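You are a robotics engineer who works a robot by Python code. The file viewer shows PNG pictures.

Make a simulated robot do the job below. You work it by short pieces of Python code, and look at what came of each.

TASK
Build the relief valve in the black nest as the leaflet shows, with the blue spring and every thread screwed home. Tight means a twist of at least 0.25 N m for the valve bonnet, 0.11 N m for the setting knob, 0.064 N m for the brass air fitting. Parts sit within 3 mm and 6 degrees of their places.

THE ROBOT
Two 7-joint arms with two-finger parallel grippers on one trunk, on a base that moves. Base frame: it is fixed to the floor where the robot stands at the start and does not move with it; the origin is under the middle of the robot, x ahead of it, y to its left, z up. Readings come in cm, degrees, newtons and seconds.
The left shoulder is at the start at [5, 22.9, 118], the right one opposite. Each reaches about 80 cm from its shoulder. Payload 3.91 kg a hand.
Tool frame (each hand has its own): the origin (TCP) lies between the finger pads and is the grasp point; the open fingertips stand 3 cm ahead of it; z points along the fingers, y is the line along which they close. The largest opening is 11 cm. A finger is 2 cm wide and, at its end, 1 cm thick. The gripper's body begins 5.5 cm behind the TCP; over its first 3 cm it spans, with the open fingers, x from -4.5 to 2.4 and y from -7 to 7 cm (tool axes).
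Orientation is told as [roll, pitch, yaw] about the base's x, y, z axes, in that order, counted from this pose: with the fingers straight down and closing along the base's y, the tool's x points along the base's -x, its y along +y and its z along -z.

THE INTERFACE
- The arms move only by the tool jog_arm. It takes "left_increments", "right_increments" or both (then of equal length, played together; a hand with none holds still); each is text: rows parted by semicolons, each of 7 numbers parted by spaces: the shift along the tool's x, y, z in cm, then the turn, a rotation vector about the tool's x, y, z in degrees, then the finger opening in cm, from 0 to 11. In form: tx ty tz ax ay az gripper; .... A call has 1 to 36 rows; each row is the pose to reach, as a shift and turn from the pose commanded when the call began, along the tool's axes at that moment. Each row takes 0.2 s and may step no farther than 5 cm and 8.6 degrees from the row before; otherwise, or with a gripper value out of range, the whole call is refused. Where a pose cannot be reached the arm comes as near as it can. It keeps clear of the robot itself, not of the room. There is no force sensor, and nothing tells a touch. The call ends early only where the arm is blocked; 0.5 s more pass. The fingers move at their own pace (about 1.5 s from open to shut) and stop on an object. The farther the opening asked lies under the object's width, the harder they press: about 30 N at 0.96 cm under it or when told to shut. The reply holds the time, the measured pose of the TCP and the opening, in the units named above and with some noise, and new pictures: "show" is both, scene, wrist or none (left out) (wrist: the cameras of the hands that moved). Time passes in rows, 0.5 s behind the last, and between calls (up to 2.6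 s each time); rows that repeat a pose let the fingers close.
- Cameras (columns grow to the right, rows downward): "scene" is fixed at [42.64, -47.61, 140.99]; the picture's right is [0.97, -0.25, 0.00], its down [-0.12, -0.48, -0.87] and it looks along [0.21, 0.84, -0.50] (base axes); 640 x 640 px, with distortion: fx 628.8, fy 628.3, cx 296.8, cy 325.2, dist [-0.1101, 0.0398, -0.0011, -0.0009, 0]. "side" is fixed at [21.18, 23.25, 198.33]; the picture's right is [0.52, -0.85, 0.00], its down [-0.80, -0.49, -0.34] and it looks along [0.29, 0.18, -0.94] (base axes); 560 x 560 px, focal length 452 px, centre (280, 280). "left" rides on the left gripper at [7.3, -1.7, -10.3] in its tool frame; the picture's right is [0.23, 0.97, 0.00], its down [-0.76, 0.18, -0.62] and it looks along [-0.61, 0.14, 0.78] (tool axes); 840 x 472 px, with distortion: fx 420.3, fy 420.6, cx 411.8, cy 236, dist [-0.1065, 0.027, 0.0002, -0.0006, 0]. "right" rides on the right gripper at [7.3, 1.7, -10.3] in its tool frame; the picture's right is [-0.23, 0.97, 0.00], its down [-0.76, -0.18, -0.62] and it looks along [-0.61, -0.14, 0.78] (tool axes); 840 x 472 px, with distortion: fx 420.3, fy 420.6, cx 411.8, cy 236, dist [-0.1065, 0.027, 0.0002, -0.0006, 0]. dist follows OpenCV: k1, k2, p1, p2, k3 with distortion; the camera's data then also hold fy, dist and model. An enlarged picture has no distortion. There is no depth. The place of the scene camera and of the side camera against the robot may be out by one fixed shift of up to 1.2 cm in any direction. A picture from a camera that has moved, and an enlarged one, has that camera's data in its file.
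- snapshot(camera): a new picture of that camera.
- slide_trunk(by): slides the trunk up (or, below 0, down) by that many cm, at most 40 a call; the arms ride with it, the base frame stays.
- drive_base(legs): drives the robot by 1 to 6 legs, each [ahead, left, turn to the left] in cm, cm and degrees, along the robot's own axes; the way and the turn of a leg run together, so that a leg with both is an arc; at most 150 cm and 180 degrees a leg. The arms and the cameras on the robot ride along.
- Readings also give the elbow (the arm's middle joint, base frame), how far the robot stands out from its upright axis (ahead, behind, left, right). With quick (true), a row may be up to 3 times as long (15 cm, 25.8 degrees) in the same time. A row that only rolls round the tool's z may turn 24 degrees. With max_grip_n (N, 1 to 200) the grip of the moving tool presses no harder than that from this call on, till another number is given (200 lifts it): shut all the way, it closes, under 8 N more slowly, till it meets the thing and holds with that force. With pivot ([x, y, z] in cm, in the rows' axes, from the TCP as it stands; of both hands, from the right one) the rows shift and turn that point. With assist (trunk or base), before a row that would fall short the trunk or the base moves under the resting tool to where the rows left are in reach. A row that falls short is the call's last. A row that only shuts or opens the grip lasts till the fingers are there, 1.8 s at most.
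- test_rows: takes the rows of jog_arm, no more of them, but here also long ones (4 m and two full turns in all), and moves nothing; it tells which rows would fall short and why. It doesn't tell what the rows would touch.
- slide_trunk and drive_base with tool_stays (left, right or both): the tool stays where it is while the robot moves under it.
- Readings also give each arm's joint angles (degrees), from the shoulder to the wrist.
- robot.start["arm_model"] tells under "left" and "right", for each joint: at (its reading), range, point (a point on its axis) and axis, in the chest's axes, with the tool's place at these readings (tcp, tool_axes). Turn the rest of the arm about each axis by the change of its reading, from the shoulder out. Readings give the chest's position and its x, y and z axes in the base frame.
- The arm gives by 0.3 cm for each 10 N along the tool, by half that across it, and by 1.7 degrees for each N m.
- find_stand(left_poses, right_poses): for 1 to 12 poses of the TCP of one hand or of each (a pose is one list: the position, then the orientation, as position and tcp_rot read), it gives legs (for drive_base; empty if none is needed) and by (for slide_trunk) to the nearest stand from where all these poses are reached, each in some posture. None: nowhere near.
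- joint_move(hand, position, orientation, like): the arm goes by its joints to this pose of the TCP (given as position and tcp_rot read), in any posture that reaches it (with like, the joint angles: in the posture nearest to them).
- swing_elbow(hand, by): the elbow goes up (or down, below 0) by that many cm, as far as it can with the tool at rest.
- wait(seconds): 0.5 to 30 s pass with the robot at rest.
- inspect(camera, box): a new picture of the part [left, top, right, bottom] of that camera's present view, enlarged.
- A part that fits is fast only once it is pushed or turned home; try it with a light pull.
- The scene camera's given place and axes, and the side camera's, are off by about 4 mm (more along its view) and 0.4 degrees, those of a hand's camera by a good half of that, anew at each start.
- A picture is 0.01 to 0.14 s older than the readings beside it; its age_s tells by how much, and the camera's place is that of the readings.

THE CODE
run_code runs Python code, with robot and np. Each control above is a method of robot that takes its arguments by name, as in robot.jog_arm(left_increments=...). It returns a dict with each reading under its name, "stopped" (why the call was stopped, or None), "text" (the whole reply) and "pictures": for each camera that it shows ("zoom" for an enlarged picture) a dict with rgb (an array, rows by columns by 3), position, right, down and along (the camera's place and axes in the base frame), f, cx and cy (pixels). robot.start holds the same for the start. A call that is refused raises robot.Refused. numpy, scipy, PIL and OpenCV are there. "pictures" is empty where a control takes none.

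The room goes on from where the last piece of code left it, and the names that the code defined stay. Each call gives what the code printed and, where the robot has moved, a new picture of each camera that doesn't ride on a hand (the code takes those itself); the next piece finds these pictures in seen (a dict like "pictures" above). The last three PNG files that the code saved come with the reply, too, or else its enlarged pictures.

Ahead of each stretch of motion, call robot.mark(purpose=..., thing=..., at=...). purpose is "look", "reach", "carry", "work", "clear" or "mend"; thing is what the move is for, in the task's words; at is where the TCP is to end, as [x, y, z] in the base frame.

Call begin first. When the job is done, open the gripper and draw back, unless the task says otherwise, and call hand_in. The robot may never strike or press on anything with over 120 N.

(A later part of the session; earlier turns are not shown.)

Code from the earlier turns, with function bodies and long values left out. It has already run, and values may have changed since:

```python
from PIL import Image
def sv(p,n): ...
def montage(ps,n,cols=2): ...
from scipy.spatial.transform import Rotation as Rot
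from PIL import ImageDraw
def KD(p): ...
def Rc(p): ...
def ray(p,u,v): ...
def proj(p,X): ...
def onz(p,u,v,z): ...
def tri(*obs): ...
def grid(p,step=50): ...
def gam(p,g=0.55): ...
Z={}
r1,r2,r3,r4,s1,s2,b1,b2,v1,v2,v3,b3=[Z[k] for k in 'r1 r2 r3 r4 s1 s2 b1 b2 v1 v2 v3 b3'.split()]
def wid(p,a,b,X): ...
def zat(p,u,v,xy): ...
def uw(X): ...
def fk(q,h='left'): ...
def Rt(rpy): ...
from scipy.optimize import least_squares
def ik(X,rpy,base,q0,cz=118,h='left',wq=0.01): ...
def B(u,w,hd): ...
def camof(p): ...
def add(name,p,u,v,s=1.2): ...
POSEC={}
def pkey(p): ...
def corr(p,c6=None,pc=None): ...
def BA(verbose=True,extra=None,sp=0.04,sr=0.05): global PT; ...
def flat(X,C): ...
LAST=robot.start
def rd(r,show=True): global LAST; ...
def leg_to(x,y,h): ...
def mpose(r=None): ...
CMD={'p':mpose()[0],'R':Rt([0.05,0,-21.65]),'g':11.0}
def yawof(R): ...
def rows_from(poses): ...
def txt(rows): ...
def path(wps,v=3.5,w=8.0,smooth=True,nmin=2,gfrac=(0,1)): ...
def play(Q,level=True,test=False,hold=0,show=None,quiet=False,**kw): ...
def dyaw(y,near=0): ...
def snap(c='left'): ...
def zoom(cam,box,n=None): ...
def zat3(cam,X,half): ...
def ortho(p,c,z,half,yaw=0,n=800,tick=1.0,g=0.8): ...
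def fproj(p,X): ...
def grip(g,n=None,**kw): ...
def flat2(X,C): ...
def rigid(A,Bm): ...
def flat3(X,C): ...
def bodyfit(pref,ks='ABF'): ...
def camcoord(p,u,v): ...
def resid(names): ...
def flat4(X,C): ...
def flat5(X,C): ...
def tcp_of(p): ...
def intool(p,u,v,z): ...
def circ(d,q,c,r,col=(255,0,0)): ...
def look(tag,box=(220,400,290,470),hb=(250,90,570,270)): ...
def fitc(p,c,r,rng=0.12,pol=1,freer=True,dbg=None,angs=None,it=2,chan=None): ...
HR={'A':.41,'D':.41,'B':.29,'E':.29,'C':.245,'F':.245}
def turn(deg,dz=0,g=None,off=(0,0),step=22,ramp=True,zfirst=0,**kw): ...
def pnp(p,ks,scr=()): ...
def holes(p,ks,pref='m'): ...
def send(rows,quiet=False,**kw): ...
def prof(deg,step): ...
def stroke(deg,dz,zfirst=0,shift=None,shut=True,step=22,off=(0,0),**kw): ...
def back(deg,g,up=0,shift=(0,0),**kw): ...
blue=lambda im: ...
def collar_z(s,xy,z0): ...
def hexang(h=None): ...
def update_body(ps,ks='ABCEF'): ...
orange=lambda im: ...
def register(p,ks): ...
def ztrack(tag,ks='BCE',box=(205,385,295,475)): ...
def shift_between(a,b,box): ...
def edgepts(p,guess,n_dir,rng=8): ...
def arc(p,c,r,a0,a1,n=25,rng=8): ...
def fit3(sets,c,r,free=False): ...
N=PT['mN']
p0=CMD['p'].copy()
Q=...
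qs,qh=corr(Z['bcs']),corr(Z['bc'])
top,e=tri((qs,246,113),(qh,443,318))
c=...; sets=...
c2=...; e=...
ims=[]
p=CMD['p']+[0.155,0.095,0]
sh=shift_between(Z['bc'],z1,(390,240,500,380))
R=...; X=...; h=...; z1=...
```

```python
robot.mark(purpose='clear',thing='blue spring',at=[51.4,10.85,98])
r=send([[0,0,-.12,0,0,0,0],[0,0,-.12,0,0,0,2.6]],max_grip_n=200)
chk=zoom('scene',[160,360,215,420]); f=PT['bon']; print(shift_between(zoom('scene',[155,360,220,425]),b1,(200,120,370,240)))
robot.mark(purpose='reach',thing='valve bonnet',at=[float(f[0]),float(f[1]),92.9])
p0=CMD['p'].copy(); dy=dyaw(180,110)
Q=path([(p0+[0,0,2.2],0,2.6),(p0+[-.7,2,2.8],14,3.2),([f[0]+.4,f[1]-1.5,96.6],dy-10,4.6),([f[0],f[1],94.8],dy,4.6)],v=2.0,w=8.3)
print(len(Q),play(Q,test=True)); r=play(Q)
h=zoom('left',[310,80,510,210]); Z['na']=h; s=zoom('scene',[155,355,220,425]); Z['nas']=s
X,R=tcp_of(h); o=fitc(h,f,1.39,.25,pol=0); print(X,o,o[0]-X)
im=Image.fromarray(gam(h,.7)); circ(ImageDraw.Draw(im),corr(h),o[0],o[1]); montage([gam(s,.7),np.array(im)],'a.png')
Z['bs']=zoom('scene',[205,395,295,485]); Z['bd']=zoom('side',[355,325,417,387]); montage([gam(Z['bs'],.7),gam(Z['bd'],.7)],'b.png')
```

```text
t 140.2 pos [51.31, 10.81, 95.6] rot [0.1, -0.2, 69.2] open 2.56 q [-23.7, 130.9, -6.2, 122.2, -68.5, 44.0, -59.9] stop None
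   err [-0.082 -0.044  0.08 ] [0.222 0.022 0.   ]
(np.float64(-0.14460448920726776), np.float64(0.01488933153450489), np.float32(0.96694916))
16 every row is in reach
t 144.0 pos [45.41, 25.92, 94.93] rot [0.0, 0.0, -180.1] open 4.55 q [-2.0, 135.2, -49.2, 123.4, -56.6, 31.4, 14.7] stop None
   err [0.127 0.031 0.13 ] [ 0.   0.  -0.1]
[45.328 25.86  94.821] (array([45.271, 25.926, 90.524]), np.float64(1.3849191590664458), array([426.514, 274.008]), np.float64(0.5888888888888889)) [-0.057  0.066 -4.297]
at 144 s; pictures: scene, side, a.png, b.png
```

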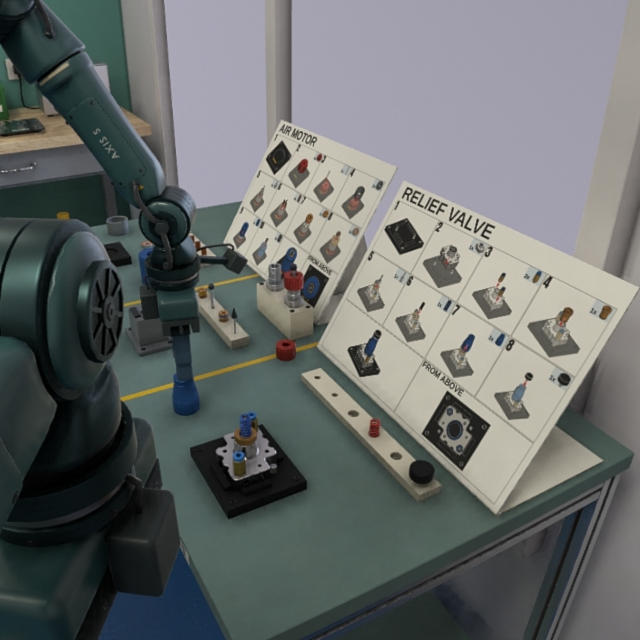

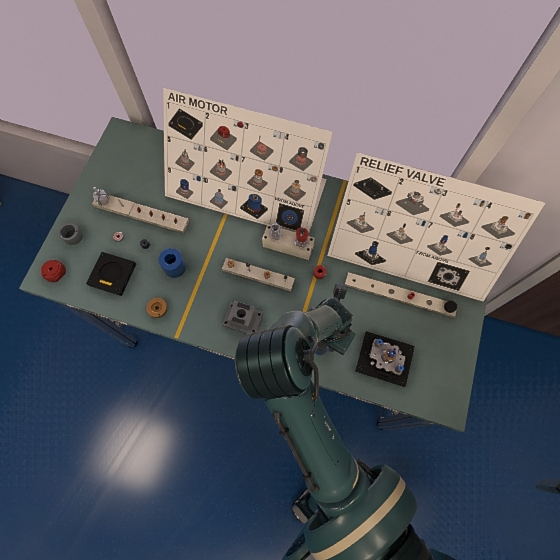

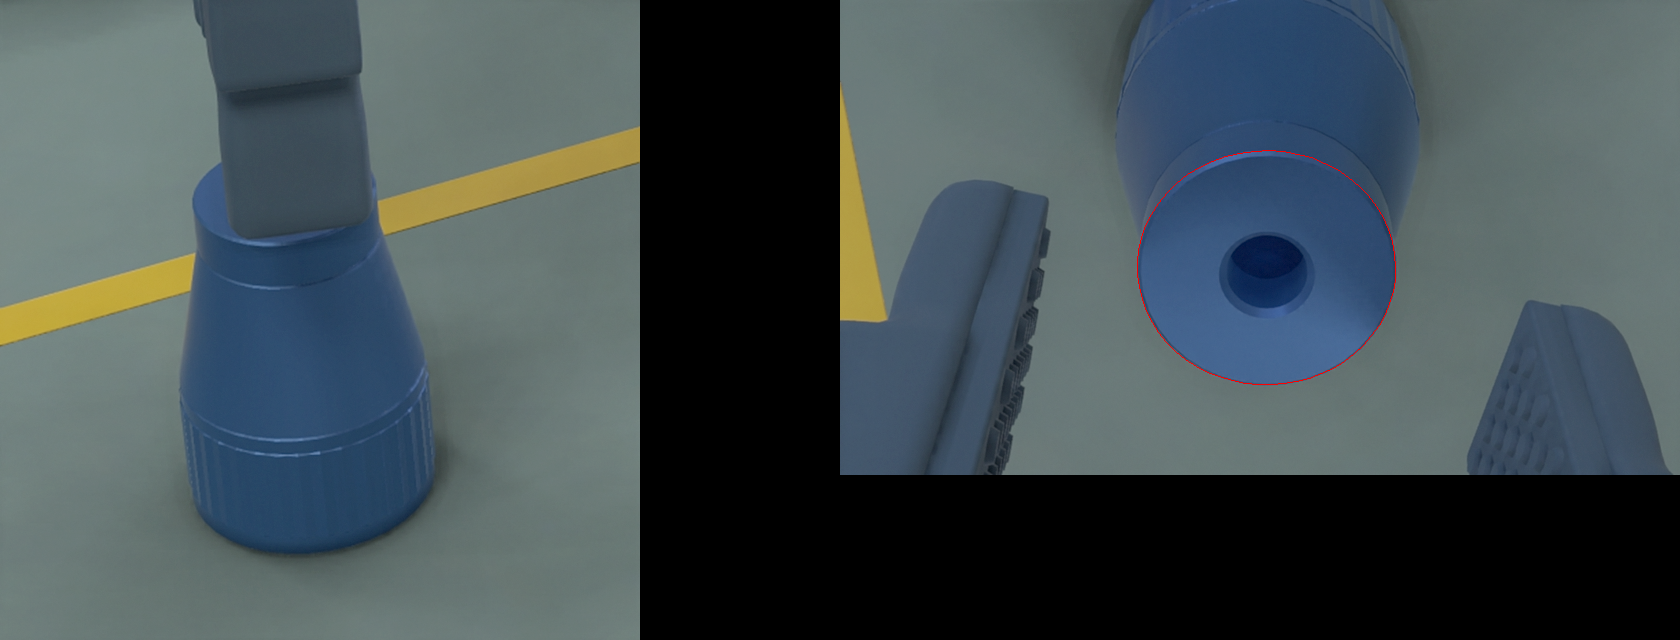

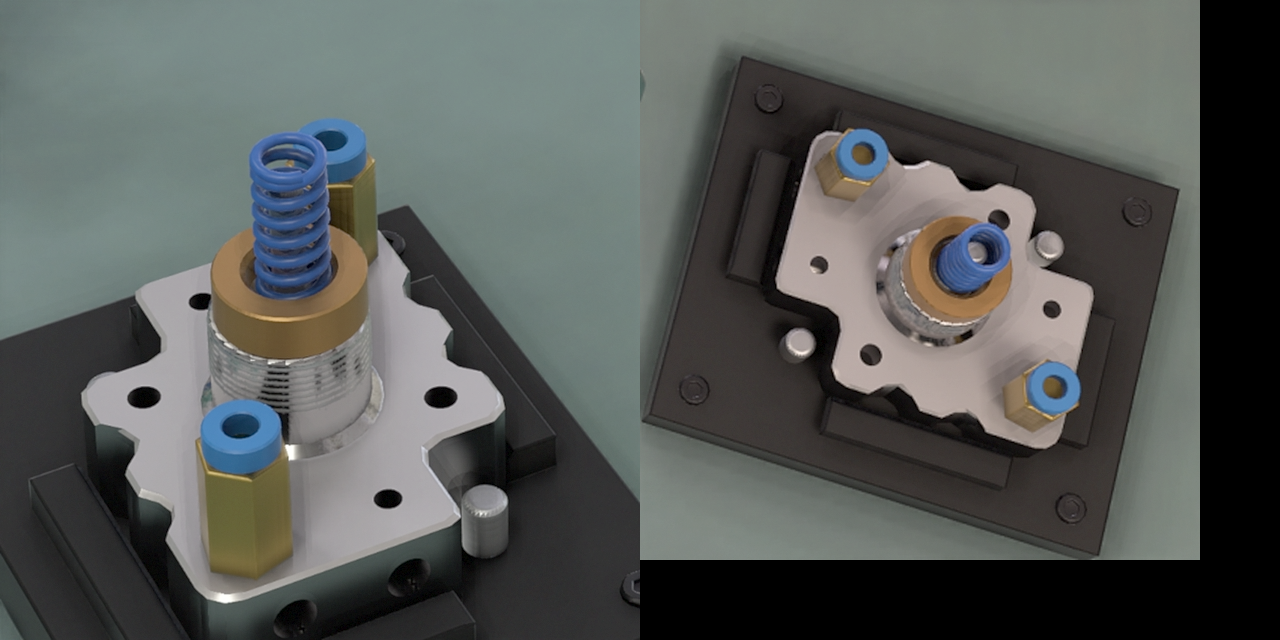

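```python
update_body([Z['bs'],Z['bd']],'BCE')
d=o[0]-X; p=CMD['p']+[d[0],d[1],0]
r=play(np.array([[p[0],p[1],94.2,0,4.3],[p[0],p[1],93.3,0,4.0],[p[0],p[1],92.83,0,4.0]]),level=False)
r=grip(0,35)
Z['nb']=zoom('left',[310,80,510,230]); GN=LAST; Z['nbs']=zoom('scene',[155,355,220,425]); Z['nbf']=snap()
montage([gam(Z['nbs'],.7),gam(Z['nb'],.7)],'a.png'); print(shift_between(Z['nas'],Z['nbs'],(200,380,420,540)))
N=PT['mN']; p0=CMD['p'].copy(); dy=dyaw(283,110)
Q=path([(p0+[0,0,2.5],6,0),(p0+[.8,-2.5,8],35,0),([N[0]-1.3,N[1]+3.5,102.8],dy-22,0),([N[0],N[1],102.6],dy-4,0),([N[0],N[1],100.0],dy,0)],v=2.0,w=8.3)
print(Q,play(Q,test=True))
```

```text
body turn -0.779006337900063 centre [51.273 10.714 90.356] 6
t 145.1 pos [45.31, 25.99, 93.01] rot [-0.1, -0.1, 179.9] open 3.97 q [-5.9, 133.2, -48.7, 122.8, -59.1, 28.0, 16.8] stop None
   err [0.085 0.035 0.18 ] [ 0.1  0.1 -0.1]
t 145.8 pos [45.3, 25.98, 93.0] rot [-0.1, -0.1, 179.9] open 2.71 q [-5.9, 133.2, -48.7, 122.8, -59.1, 28.0, 16.8] stop None
   err [0.075 0.025 0.17 ] [ 0.1  0.1 -0.1]
(np.float64(-0.8065222352743149), np.float64(-2.667303591966629), np.float32(0.9447104))
[[ 45.225  25.955  94.009   2.83    0.   ]
 [ 45.299  25.725  95.837   8.672   0.   ]
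 [ 45.524  25.022  97.383  16.827   0.   ]
 [ 45.749  24.319  98.93   24.982   0.   ]
 [ 45.974  23.616 100.477  33.136   0.   ]
 [ 46.565  22.191 101.099  41.291   0.   ]
 [ 47.265  20.553 101.449  49.446   0.   ]
 [ 47.965  18.915 101.798  57.6     0.   ]
 [ 48.665  17.277 102.147  65.755   0.   ]
 [ 49.365  15.639 102.496  73.91    0.   ]
 [ 50.05   14.007 102.788  82.064   0.   ]
 [ 50.639  12.422 102.698  90.219   0.   ]
 [ 51.228  10.836 102.607  98.373   0.   ]
 [ 51.273  10.714 100.786 101.791   0.   ]
 [ 51.273  10.714 100.    103.      0.   ]] every row is in reach
at 146 s; pictures: scene, side, a.png
```

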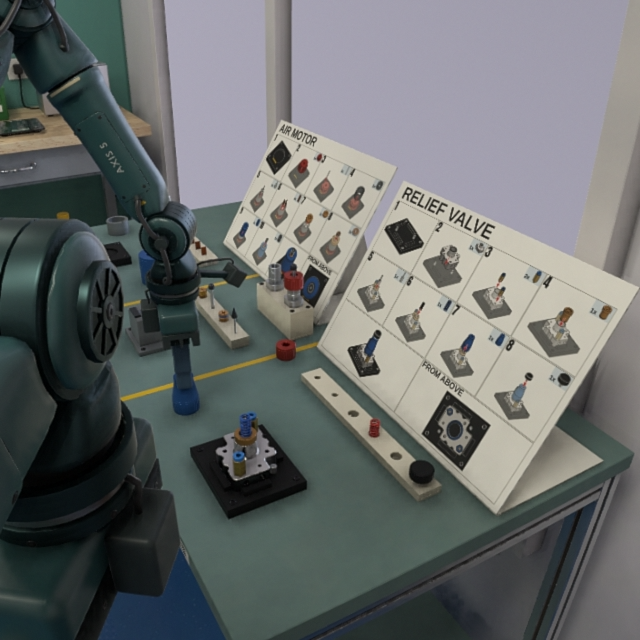

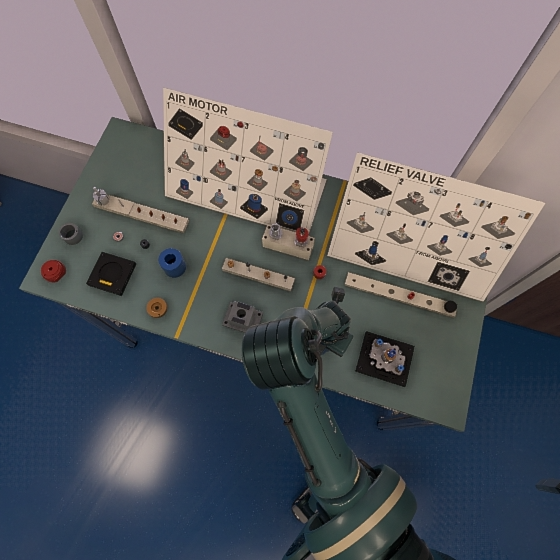

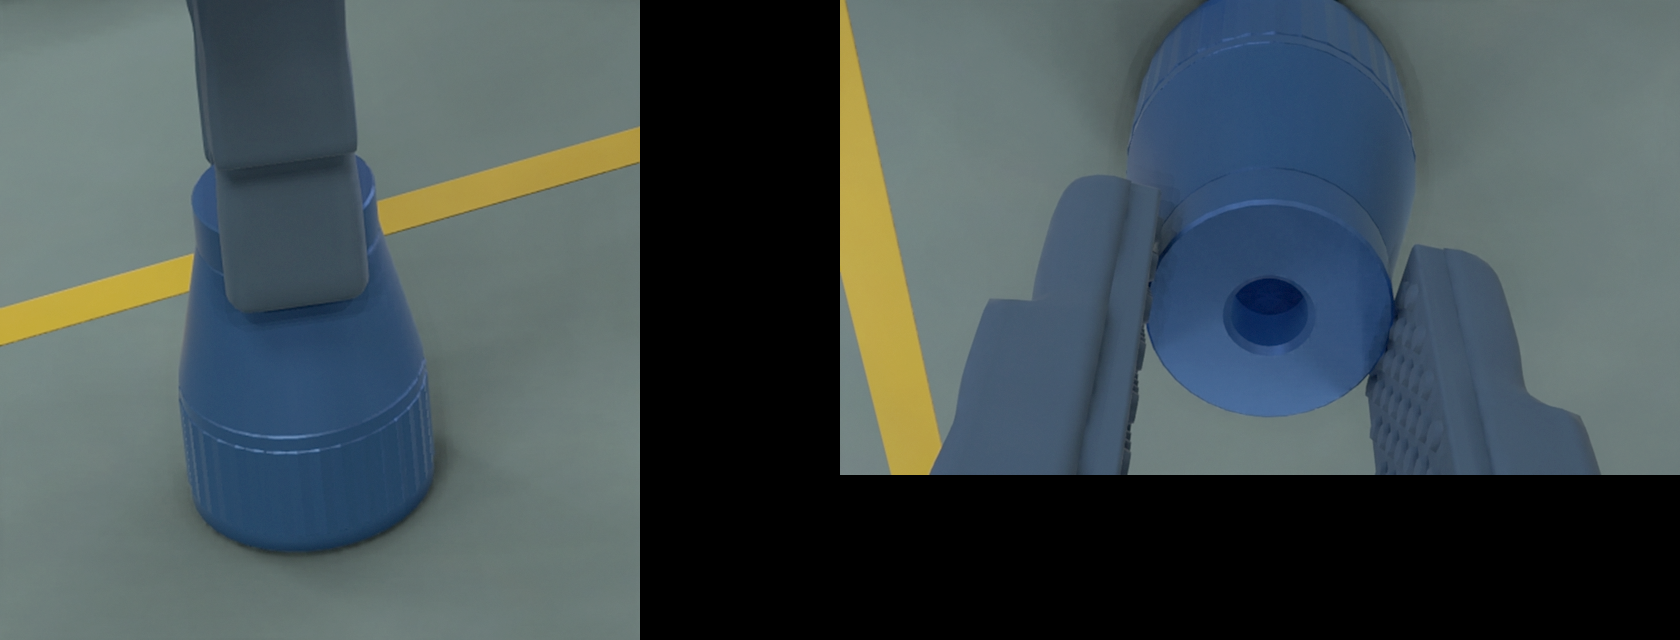

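```python
robot.mark(purpose='carry',thing='valve bonnet',at=[float(N[0]),float(N[1]),97.8])
Q=path([(p0+[0,0,2.5],6,0),(p0+[.8,-2.5,8],35,0),([N[0]-1.3,N[1]+3.5,102.9],dy-18,0),([N[0],N[1],102.6],dy,0)],v=2.0,w=8.3)
r=play(Q)
s,h=look('ad',box=(200,365,300,475),hb=(250,0,600,200)); Z['nc']=zoom('left',[310,80,510,230]); print(shift_between(Z['nb'],Z['nc'],(340,220,520,400)))
montage([gam(s,.7),gam(h,.7),gam(Z['nc'],.7)],'a.png')
```

```text
t 149.1 pos [51.31, 10.79, 102.62] rot [0.1, -0.3, -77.1] open 2.71 q [-10.6, 135.1, -8.1, 122.4, -56.3, 52.2, 145.9] stop None
   err [0.037 0.076 0.02 ] [-0.27  -0.165 -0.1  ]
(np.float64(-0.1787165105342865), np.float64(-0.005165283568203449), np.float32(0.953897))
at 149 s; pictures: scene, side, a.png
```

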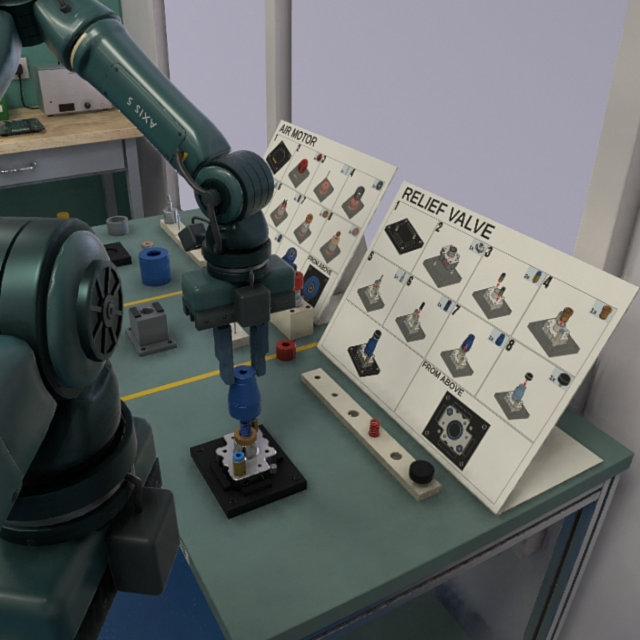

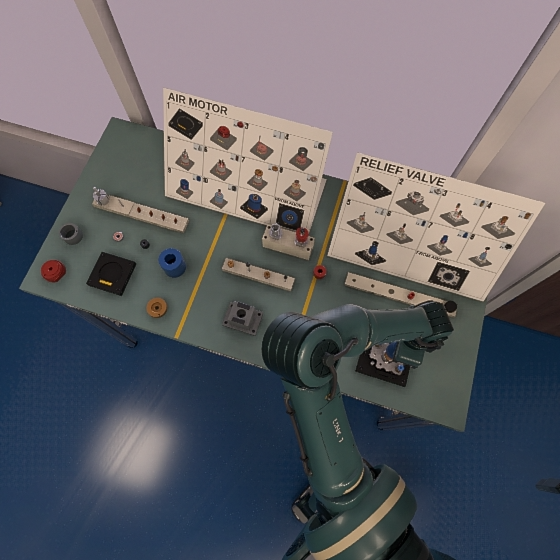

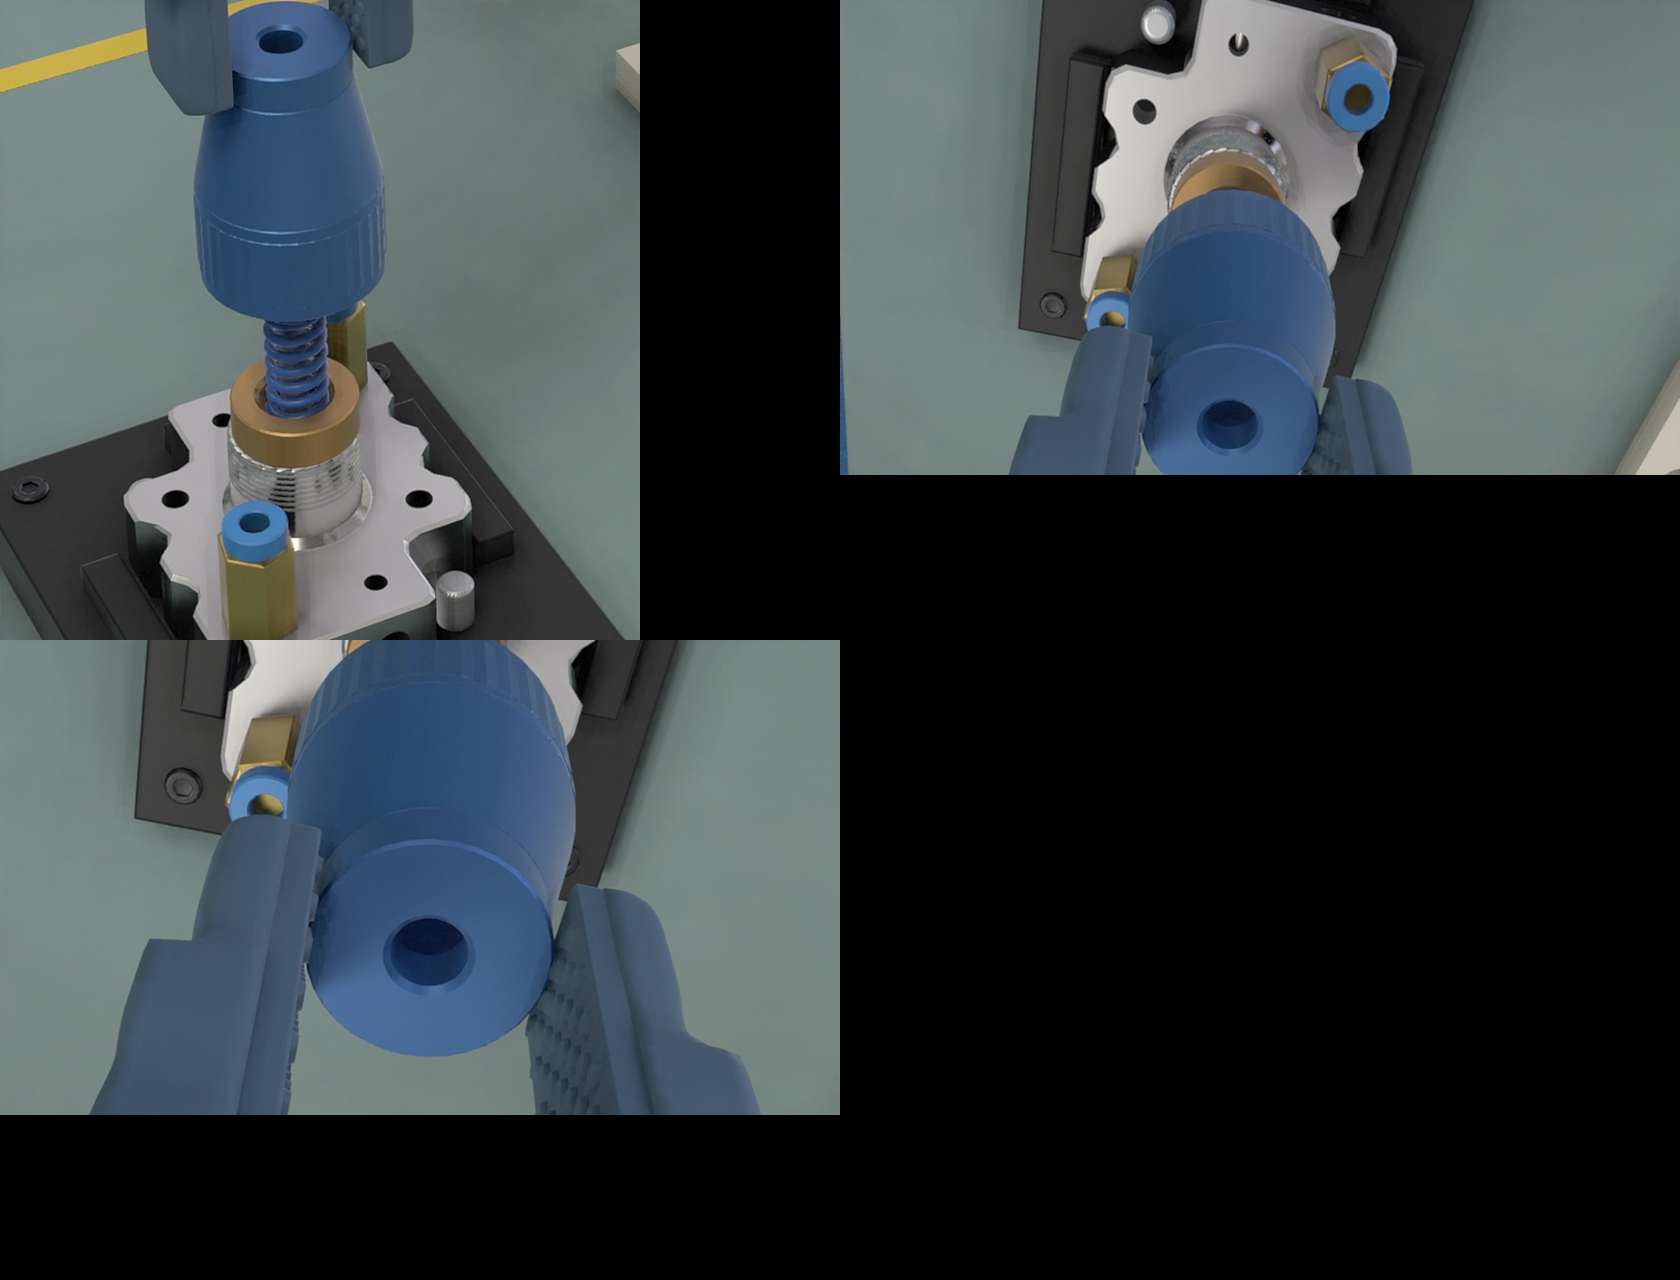

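```python
def register(p,ks,cols='',verbose=True):
    POSEC.pop(pkey(p),None); F=[(PT['m'+k],o[2]) for k,o in holes(p,ks).items()]
    for k in cols:
        P_=np.r_[PT['m'+k][:2]+[0.02,0],91.16]
        try: o=fitc(p,P_,.645,.2,pol=0,chan=blue)
        except Exception: o=None
        if o and o[3]>.35: F.append((P_,o[2]))
    def f(x):
        q=corr(p,pc=x); return np.concatenate([(fproj(q,P_[None])[0]-uv)/.6 for P_,uv in F]+[x[:3]/.06,x[3:]/.15])
    s=least_squares(f,np.zeros(6),loss='soft_l1'); POSEC[pkey(p)]=s.x
    if verbose: print('reg',len(F),s.x,np.abs(s.fun[:-6]).max().round(2) if F else None)
    return tcp_of(p)
s,h=Z['ads'],Z['adh']; update_body([s],'BCE'); X,R=register(h,'BF','D'); print(X,yawof(R),CMD['p'])
def bonnet(s,h,hc,X,R,az):
    c=X-[0,0,2.42]
    oh=fitc(hc,c,.51,.15,pol=0); os_=fitc(s,c,.51,.2,pol=0)
    top,e=tri((corr(hc),*oh[2]),(corr(s),*os_[2])); print('top',top,e,oh[1],os_[1],oh[3],os_[3],'tool',R.T@(top-X))
    c=top-[0,0,5.45]
    for it in range(2):
        sets=[(s,arc(s,c,1.95,262-75,262+75,rng=6)),(h,arc(h,c,1.95,az-55,az+55,rng=8))]
        x,e=fit3(sets,c,1.95,True); c=x[:3]
    print('bottom',x,e)
    ims=[]
    for p,E in sets:
        im=Image.fromarray(gam(p,.7)); d=ImageDraw.Draw(im); circ(d,corr(p),c,x[3]); circ(d,corr(p),top,.51); circ(d,corr(p),top,1.4)
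        for u,v in E: d.ellipse([u-1,v-1,u+1,v+1],fill=(255,255,0))
        ims.append(np.array(im))
    montage(ims,'a.png'); return top,c
top,bot=bonnet(s,h,Z['nc'],X,R,100)
```

```text
body turn -0.7832829404161961 centre [51.263 10.719 90.356] 3
reg 3 [ 0.057 -0.001  0.043 -0.004 -0.012 -0.138] 1.54
[ 51.357  10.695 102.649] [  0.193  -0.238 -77.298] [ 51.273  10.714 102.6  ]
top [ 51.35   10.673 100.206] [0.015 0.015] 0.4344012220958569 0.4276790562083776 0.9444444444444444 0.8111111111111111 tool [-0.01  -0.02   2.443]
bottom [51.399 10.684 94.702  1.873] 0.03787187733100619
at 149 s; pictures: a.png
```

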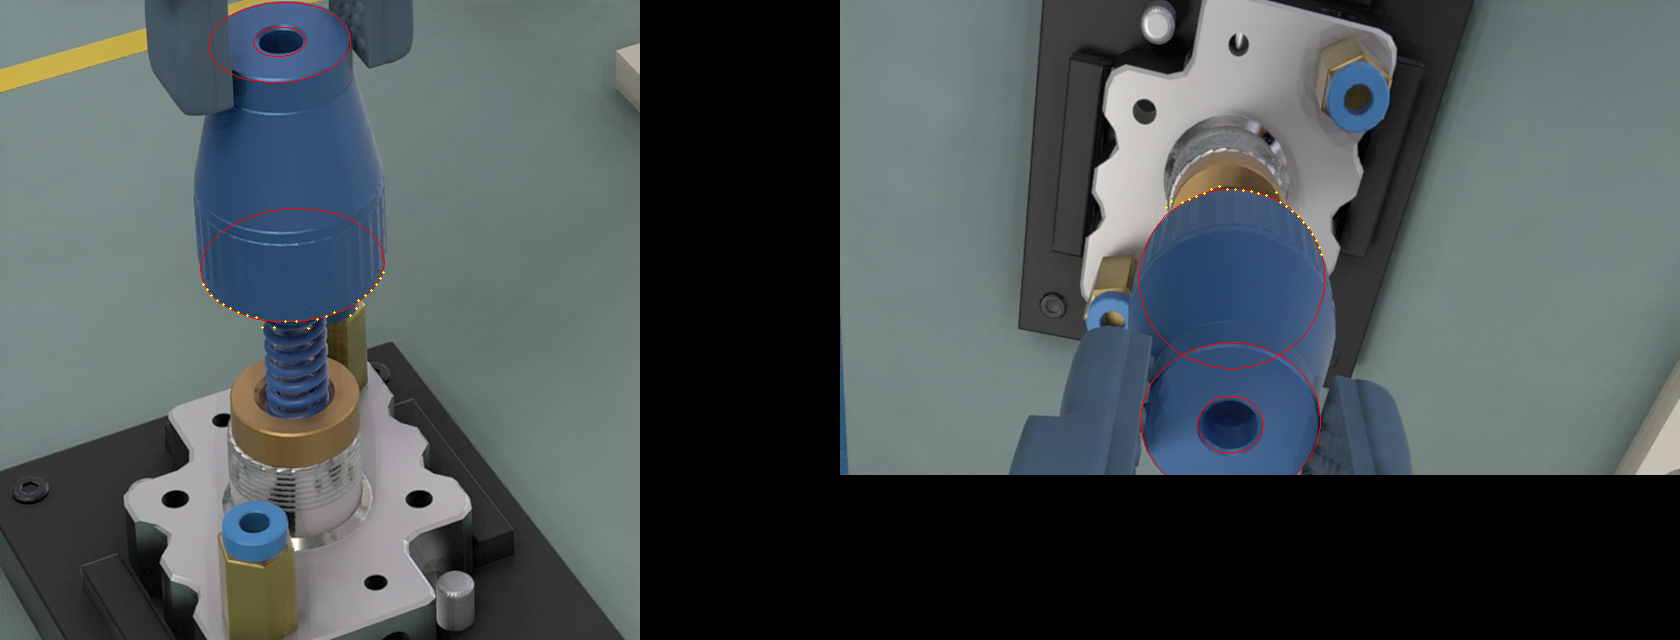

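```python
CMD['R']=Rot.from_rotvec(np.radians([-0.1,-0.28,0])).as_matrix()@CMD['R']
p=CMD['p']+[-0.055,0.04,0]
r=play(np.array([[p[0],p[1],z,y,0] for z,y in ((102.1,4),(101.1,10),(100.1,15),(99.5,16),(99.1,16),(98.8,16))]))
BB=(200,385,300,485); HB2=(250,20,600,220)
def bl(tag):
    s,h=look(tag,box=BB,hb=HB2); hc=zoom('left',[310,80,510,230]); Z[tag+'c']=hc; update_body([s],'BCE'); X,R=register(h,'BCEF','AD')
    print('  tcp',X,'diff',X-CMD['p'],'rot diff',np.degrees(Rot.from_matrix(R@CMD['R'].T).as_rotvec()),'slip',np.round(shift_between(Z['nb'],hc,(340,220,520,400)),2)); return s,h,hc,X,R
s,h,hc,X,R=bl('ae'); top,bot=bonnet(s,h,hc,X,R,115)
```

```text
t 150.7 pos [51.27, 10.65, 98.93] rot [-0.1, 0.4, -60.8] open 2.71 q [-18.2, 138.1, -9.7, 122.7, -57.1, 43.5, 162.5] stop None
   err [ 0.052 -0.104  0.13 ] [0.301 0.282 0.201]
body turn -0.7774863040574188 centre [51.263 10.712 90.356] 3
reg 4 [-0.028  0.045  0.082 -0.009 -0.027 -0.004] 4.27
  tcp [51.283 10.822 99.01 ] diff [0.065 0.068 0.21 ] rot diff [0.302 0.258 0.253] slip [-0.25 -0.24  0.94]
top [51.278 10.786 96.501] [0.009 0.009] 0.4341835936202611 0.5128898394562962 1.0 0.5555555555555556 tool [-0.046 -0.018  2.509]
bottom [51.284 10.845 90.771  1.838] 0.05011002738225199
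at 151 s; pictures: scene, side, a.png
```

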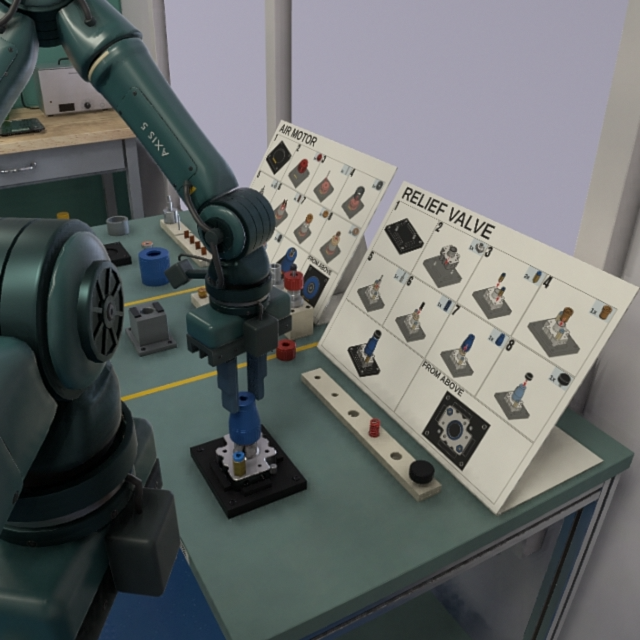

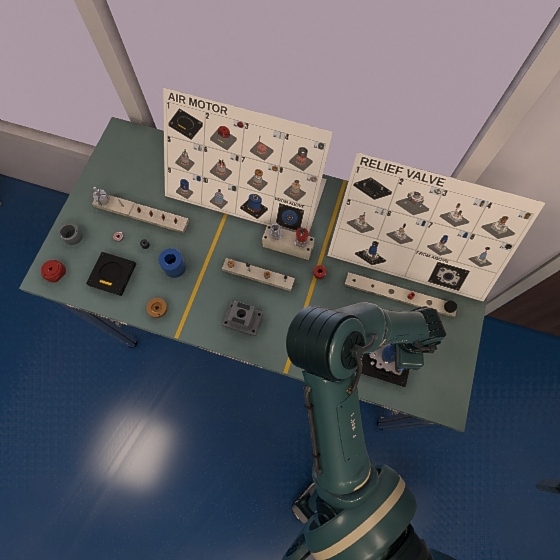

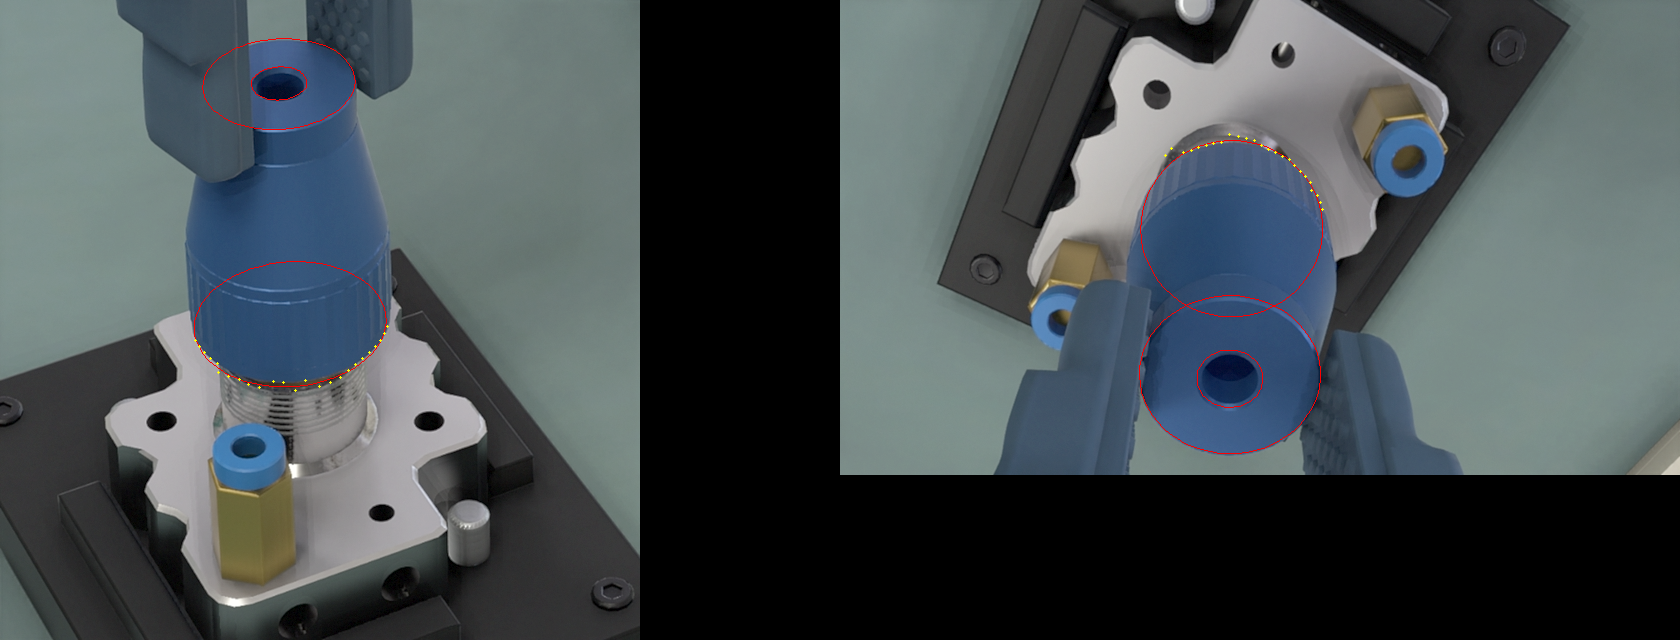

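```python
def bz(s,z0):
    o=fitc(s,[*(PT['mN'][:2]+[.02,0]),z0],.43,.22,pol=1)
    return zat(corr(s),*o[2],PT['mN'][:2]+[.02,0]).round(3),round(o[1],3),round(o[3],2)
print(bz(Z['aes'],96.4),bz(Z['ads'],100.2))
p=CMD['p']+[0.01,-0.04,0]
r=play(np.array([[p[0],p[1],z,0,0] for z in (98.55,98.3,98.1,97.95)]),level=False)
s,h,hc,X,R=bl('af'); print(bz(s,95.65)); montage([gam(s,.7),gam(h,.7)],'a.png')
```

```text
(array([51.275, 10.713, 96.477]), np.float64(0.432), np.float64(0.76)) (array([ 51.369,  10.699, 100.192]), np.float64(0.43), np.float64(0.78))
t 151.9 pos [51.29, 10.8, 97.96] rot [-0.2, 0.4, -60.9] open 2.71 q [-20.1, 138.2, -9.5, 122.7, -58.0, 41.8, 163.3] stop None
   err [0.062 0.086 0.01 ] [0.253 0.369 0.101]
body turn -0.7848983716106774 centre [51.263 10.711 90.356] 3
reg 5 [-0.16   0.014  0.138  0.078 -0.085  0.259] 12.61
  tcp [51.271 10.777 98.153] diff [0.043 0.062 0.203] rot diff [0.168 0.207 0.364] slip [-1.48 -0.88  0.91]
(array([51.274, 10.713, 95.534]), np.float64(0.428), np.float64(0.92))
at 152 s; pictures: scene, side, a.png
```

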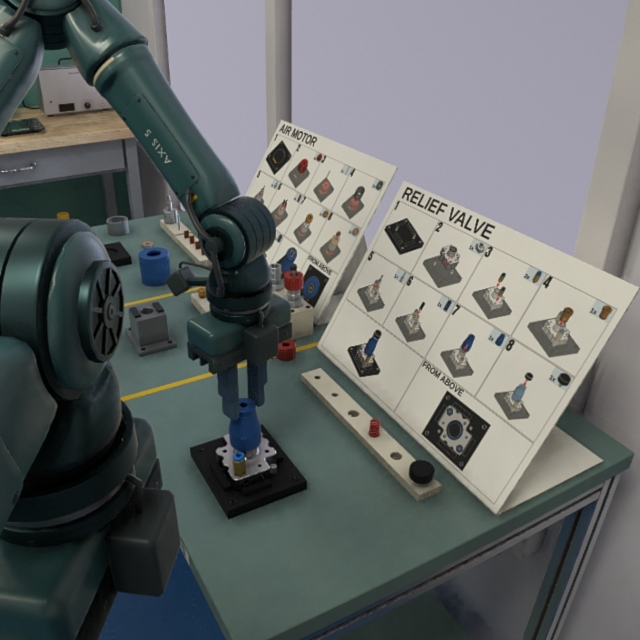

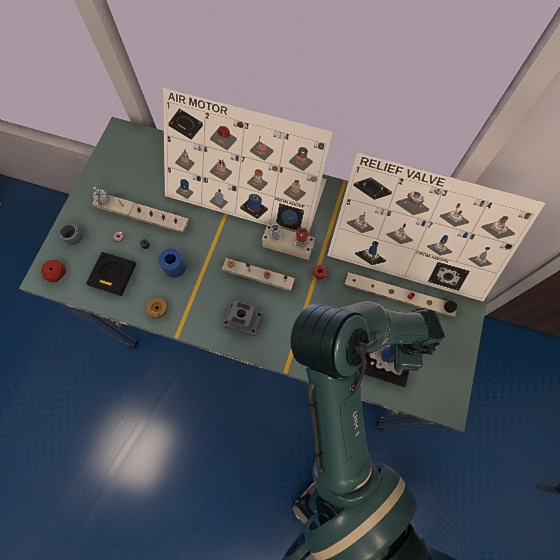

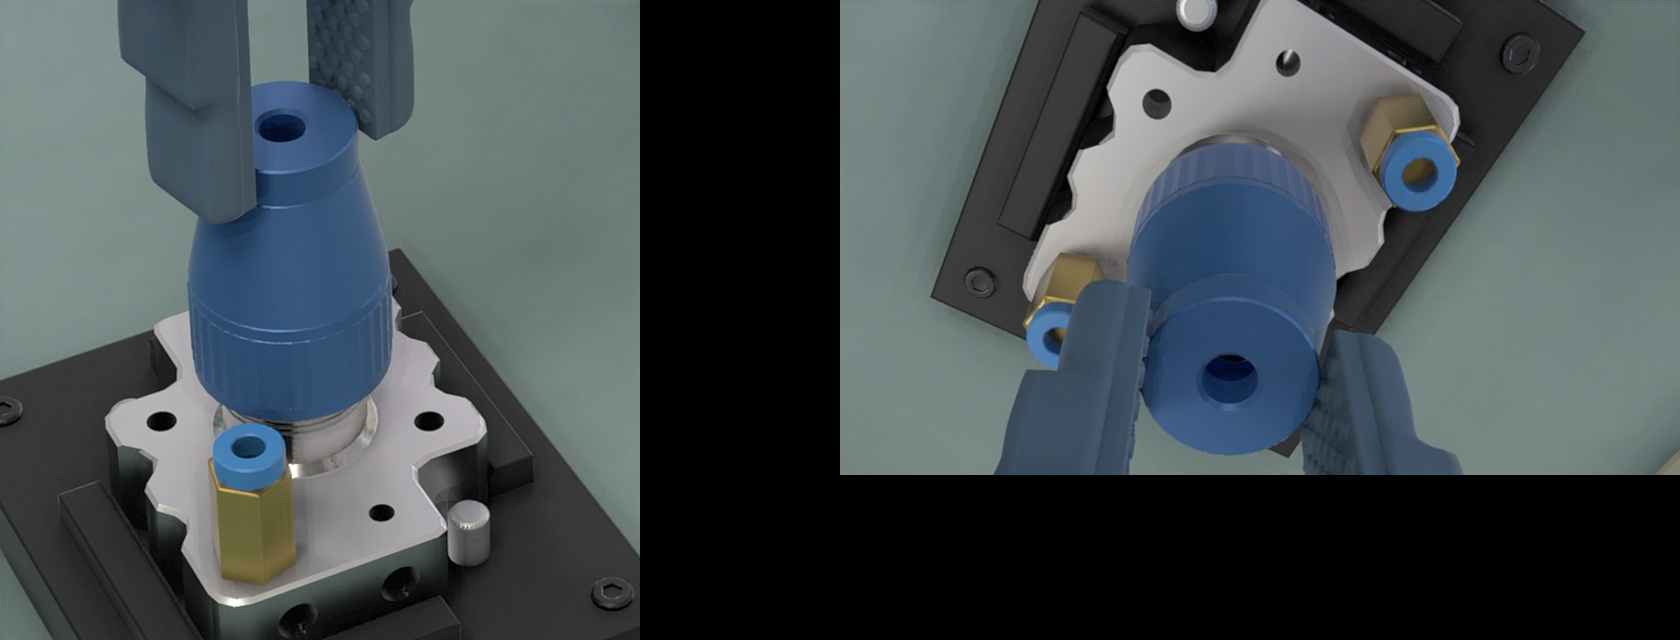

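```python
def holes(p,ks,pref='m'):
    out={}; q=corr(p); H,Wd=p['rgb'].shape[:2]; t=np.linspace(0,2*np.pi,24,endpoint=False)
    for k in ks:
        try: o=fitc(p,PT[pref+k],HR[k],.2)
        except Exception: o=None
        if not o or o[3]<.55 or abs(o[1]-HR[k])>.03: continue
        uv=fproj(q,o[0]+(HR[k]+.1)*np.c_[np.cos(t),np.sin(t),0*t]).round().astype(int); uv=uv[(uv[:,0]>=0)&(uv[:,0]<Wd)&(uv[:,1]>=0)&(uv[:,1]<H)]
        px=p['rgb'][uv[:,1],uv[:,0]].astype(float); grey=(px.max(1)-px.min(1))/(px.max(1)+5)<.15
        if grey.sum()>=15: out[k]=o
    return out
def register(p,ks,cols='',verbose=True):
    POSEC.pop(pkey(p),None); H=holes(p,ks); F=[(PT['m'+k],o[2]) for k,o in H.items()]; names=list(H)
    for k in cols:
        P_=np.r_[PT['m'+k][:2]+[0.02,0],91.17]
        try: o=fitc(p,P_,.305,.16,pol=0,chan=blue)
        except Exception: o=None
        try: o2=fitc(p,P_,.64,.16,pol=0,chan=blue)
        except Exception: o2=None
        if o2 and o2[3]>.5 and abs(o2[1]-.645)<.03: F.append((P_,o2[2])); names.append('col'+k)
    def f(x):
        q=corr(p,pc=x); return np.concatenate([(fproj(q,P_[None])[0]-uv)/(.5 if len(n)==1 else 2) for (P_,uv),n in zip(F,names)]+[x[:3]/.06,x[3:]/.15])
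    s=least_squares(f,np.zeros(6),loss='soft_l1'); POSEC[pkey(p)]=s.x
    if verbose: print('reg',names,s.x,np.abs(s.fun[:-6]).max().round(2) if F else None)
    return tcp_of(p)
print(register(Z['afh'],'BCEF','AD')[0])
zt=95.534
for i in range(3):
    p=CMD['p']; r=play(np.array([[p[0],p[1],p[2]-d,0,0] for d in (.22,.4)]),level=False)
    s,h,hc,X,R=bl('ag'); b=bz(s,zt-.3); print(b); moved=zt-b[0][2]; zt=b[0][2]
    if moved<.32: break
montage([gam(s,.7),gam(h,.7)],'a.png')
```

```text
reg ['B', 'F', 'colD'] [-0.078 -0.008 -0.003 -0.047  0.123  0.042] 0.58
[51.305 10.741 97.996]
t 152.8 pos [51.24, 10.72, 97.48] rot [-0.3, 0.4, -60.9] open 2.71 q [-21.0, 138.1, -9.5, 122.6, -58.4, 41.1, 163.5] stop None
   err [ 0.012  0.006 -0.07 ] [0.204 0.456 0.101]
body turn -0.5713652030781561 centre [51.259 10.754 90.356] 3
reg ['B', 'F', 'colD'] [-0.    -0.101  0.003  0.121  0.1    0.029] 0.69
  tcp [51.299 10.769 97.487] diff [ 0.071  0.054 -0.063] rot diff [0.186 0.44  0.058] slip [-1.35 -0.89  0.91]
(array([51.263, 10.756, 95.094]), np.float64(0.51), np.float64(0.54))
t 153.4 pos [51.23, 10.71, 97.48] rot [-0.2, 0.4, -60.9] open 2.71 q [-21.3, 138.1, -9.4, 122.5, -58.4, 41.0, 163.5] stop None
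   err [ 0.002 -0.004  0.33 ] [0.253 0.369 0.101]
body turn -0.5971665641941901 centre [51.264 10.749 90.356] 3
reg ['B', 'F', 'colD'] [-0.001 -0.106  0.006  0.121  0.108  0.028] 0.67
  tcp [51.296 10.759 97.491] diff [0.068 0.045 0.341] rot diff [0.227 0.385 0.041] slip [-1.24 -0.83  0.91]
(array([51.269, 10.751, 95.016]), np.float64(0.431), np.float64(0.8))
at 153 s; pictures: scene, side, a.png
```

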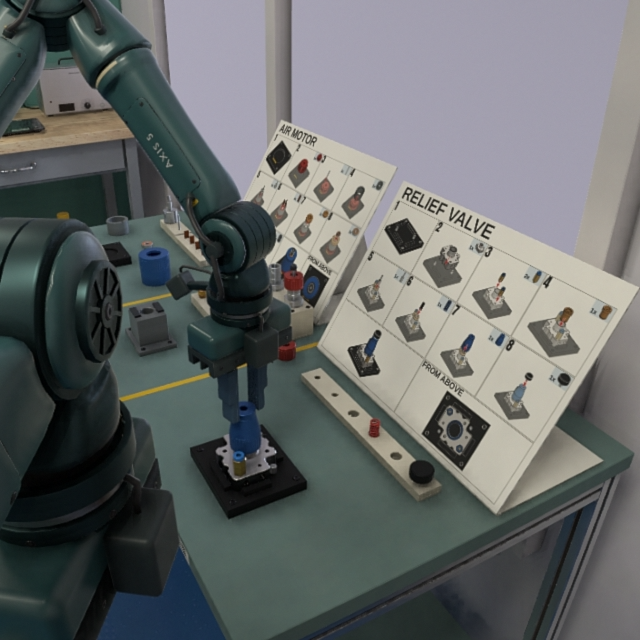

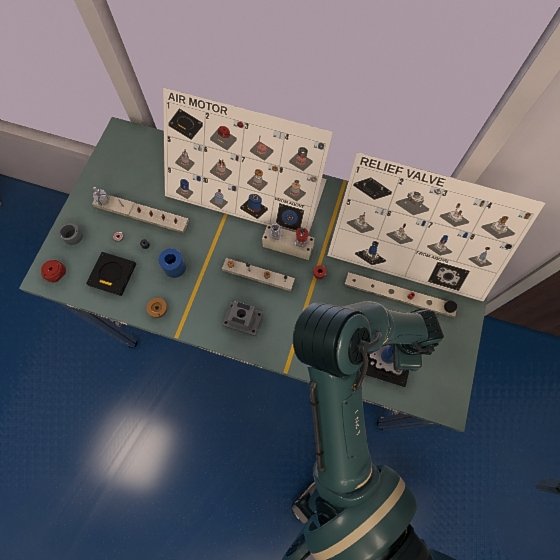

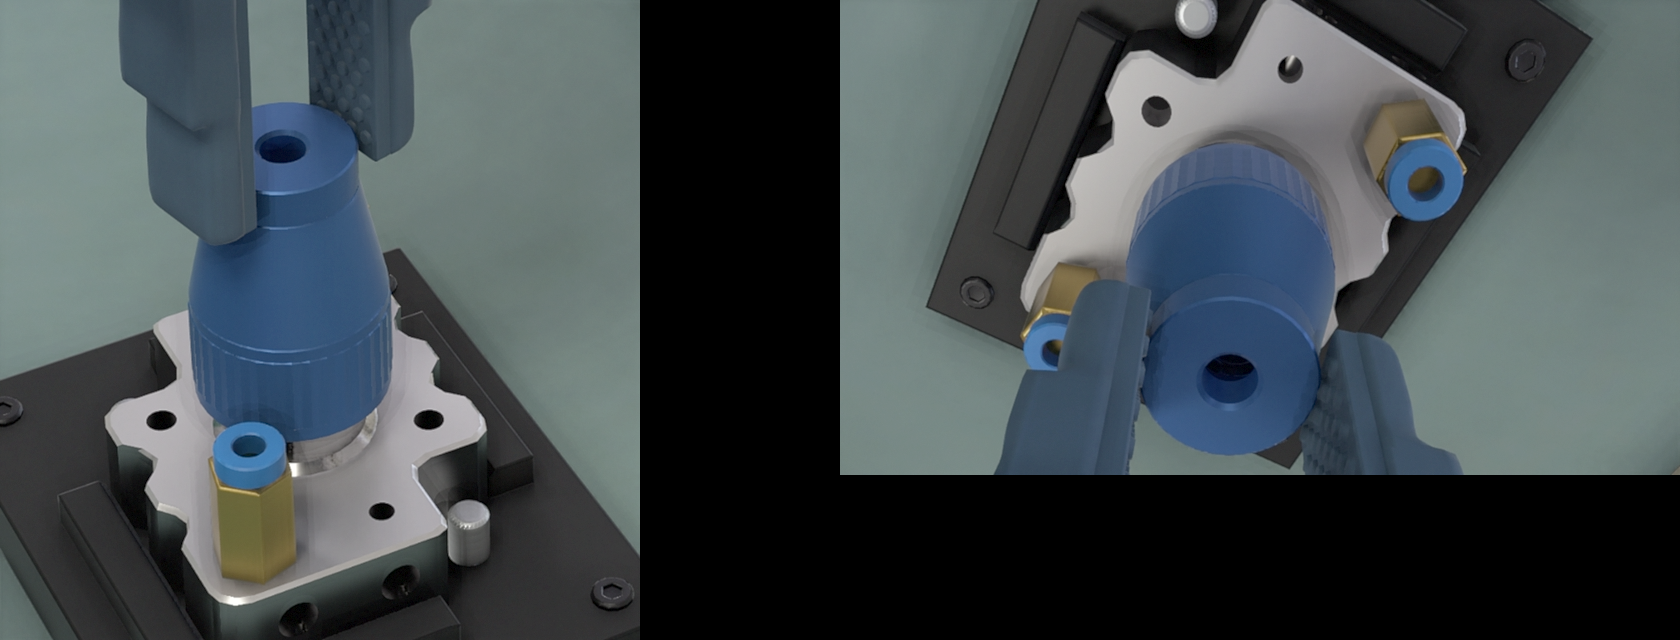

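```python
robot.mark(purpose='work',thing='valve bonnet',at=[51.28,10.73,97.0])
r=stroke(320,0.08,-0.12,shut=False,off=(-0.02,0),max_grip_n=25)
s,h,hc,X,R=bl('ah'); print(bz(s,94.9)); montage([gam(s,.7),gam(h,.7)],'a.png')
```

```text
t 157.2 pos [51.38, 10.73, 97.32] rot [0.2, 0.2, -21.3] open 2.7 q [-21.1, 106.8, 9.1, 122.7, -83.2, 71.2, -143.9] stop None
   err [0.161 0.026 0.13 ] [ 0.259  0.114 -0.3  ]
body turn -0.6415655663644146 centre [51.273 10.712 90.356] 3
reg ['B', 'F', 'colD'] [-0.015  0.02   0.025 -0.02  -0.01  -0.065] 1.25
  tcp [51.275 10.712 97.338] diff [0.056 0.008 0.148] rot diff [ 0.309  0.096 -0.277] slip [-0.25  0.46  0.89]
(array([51.326, 10.707, 94.935]), np.float64(0.255), np.float64(0.4))
at 157 s; pictures: scene, side, a.png
```

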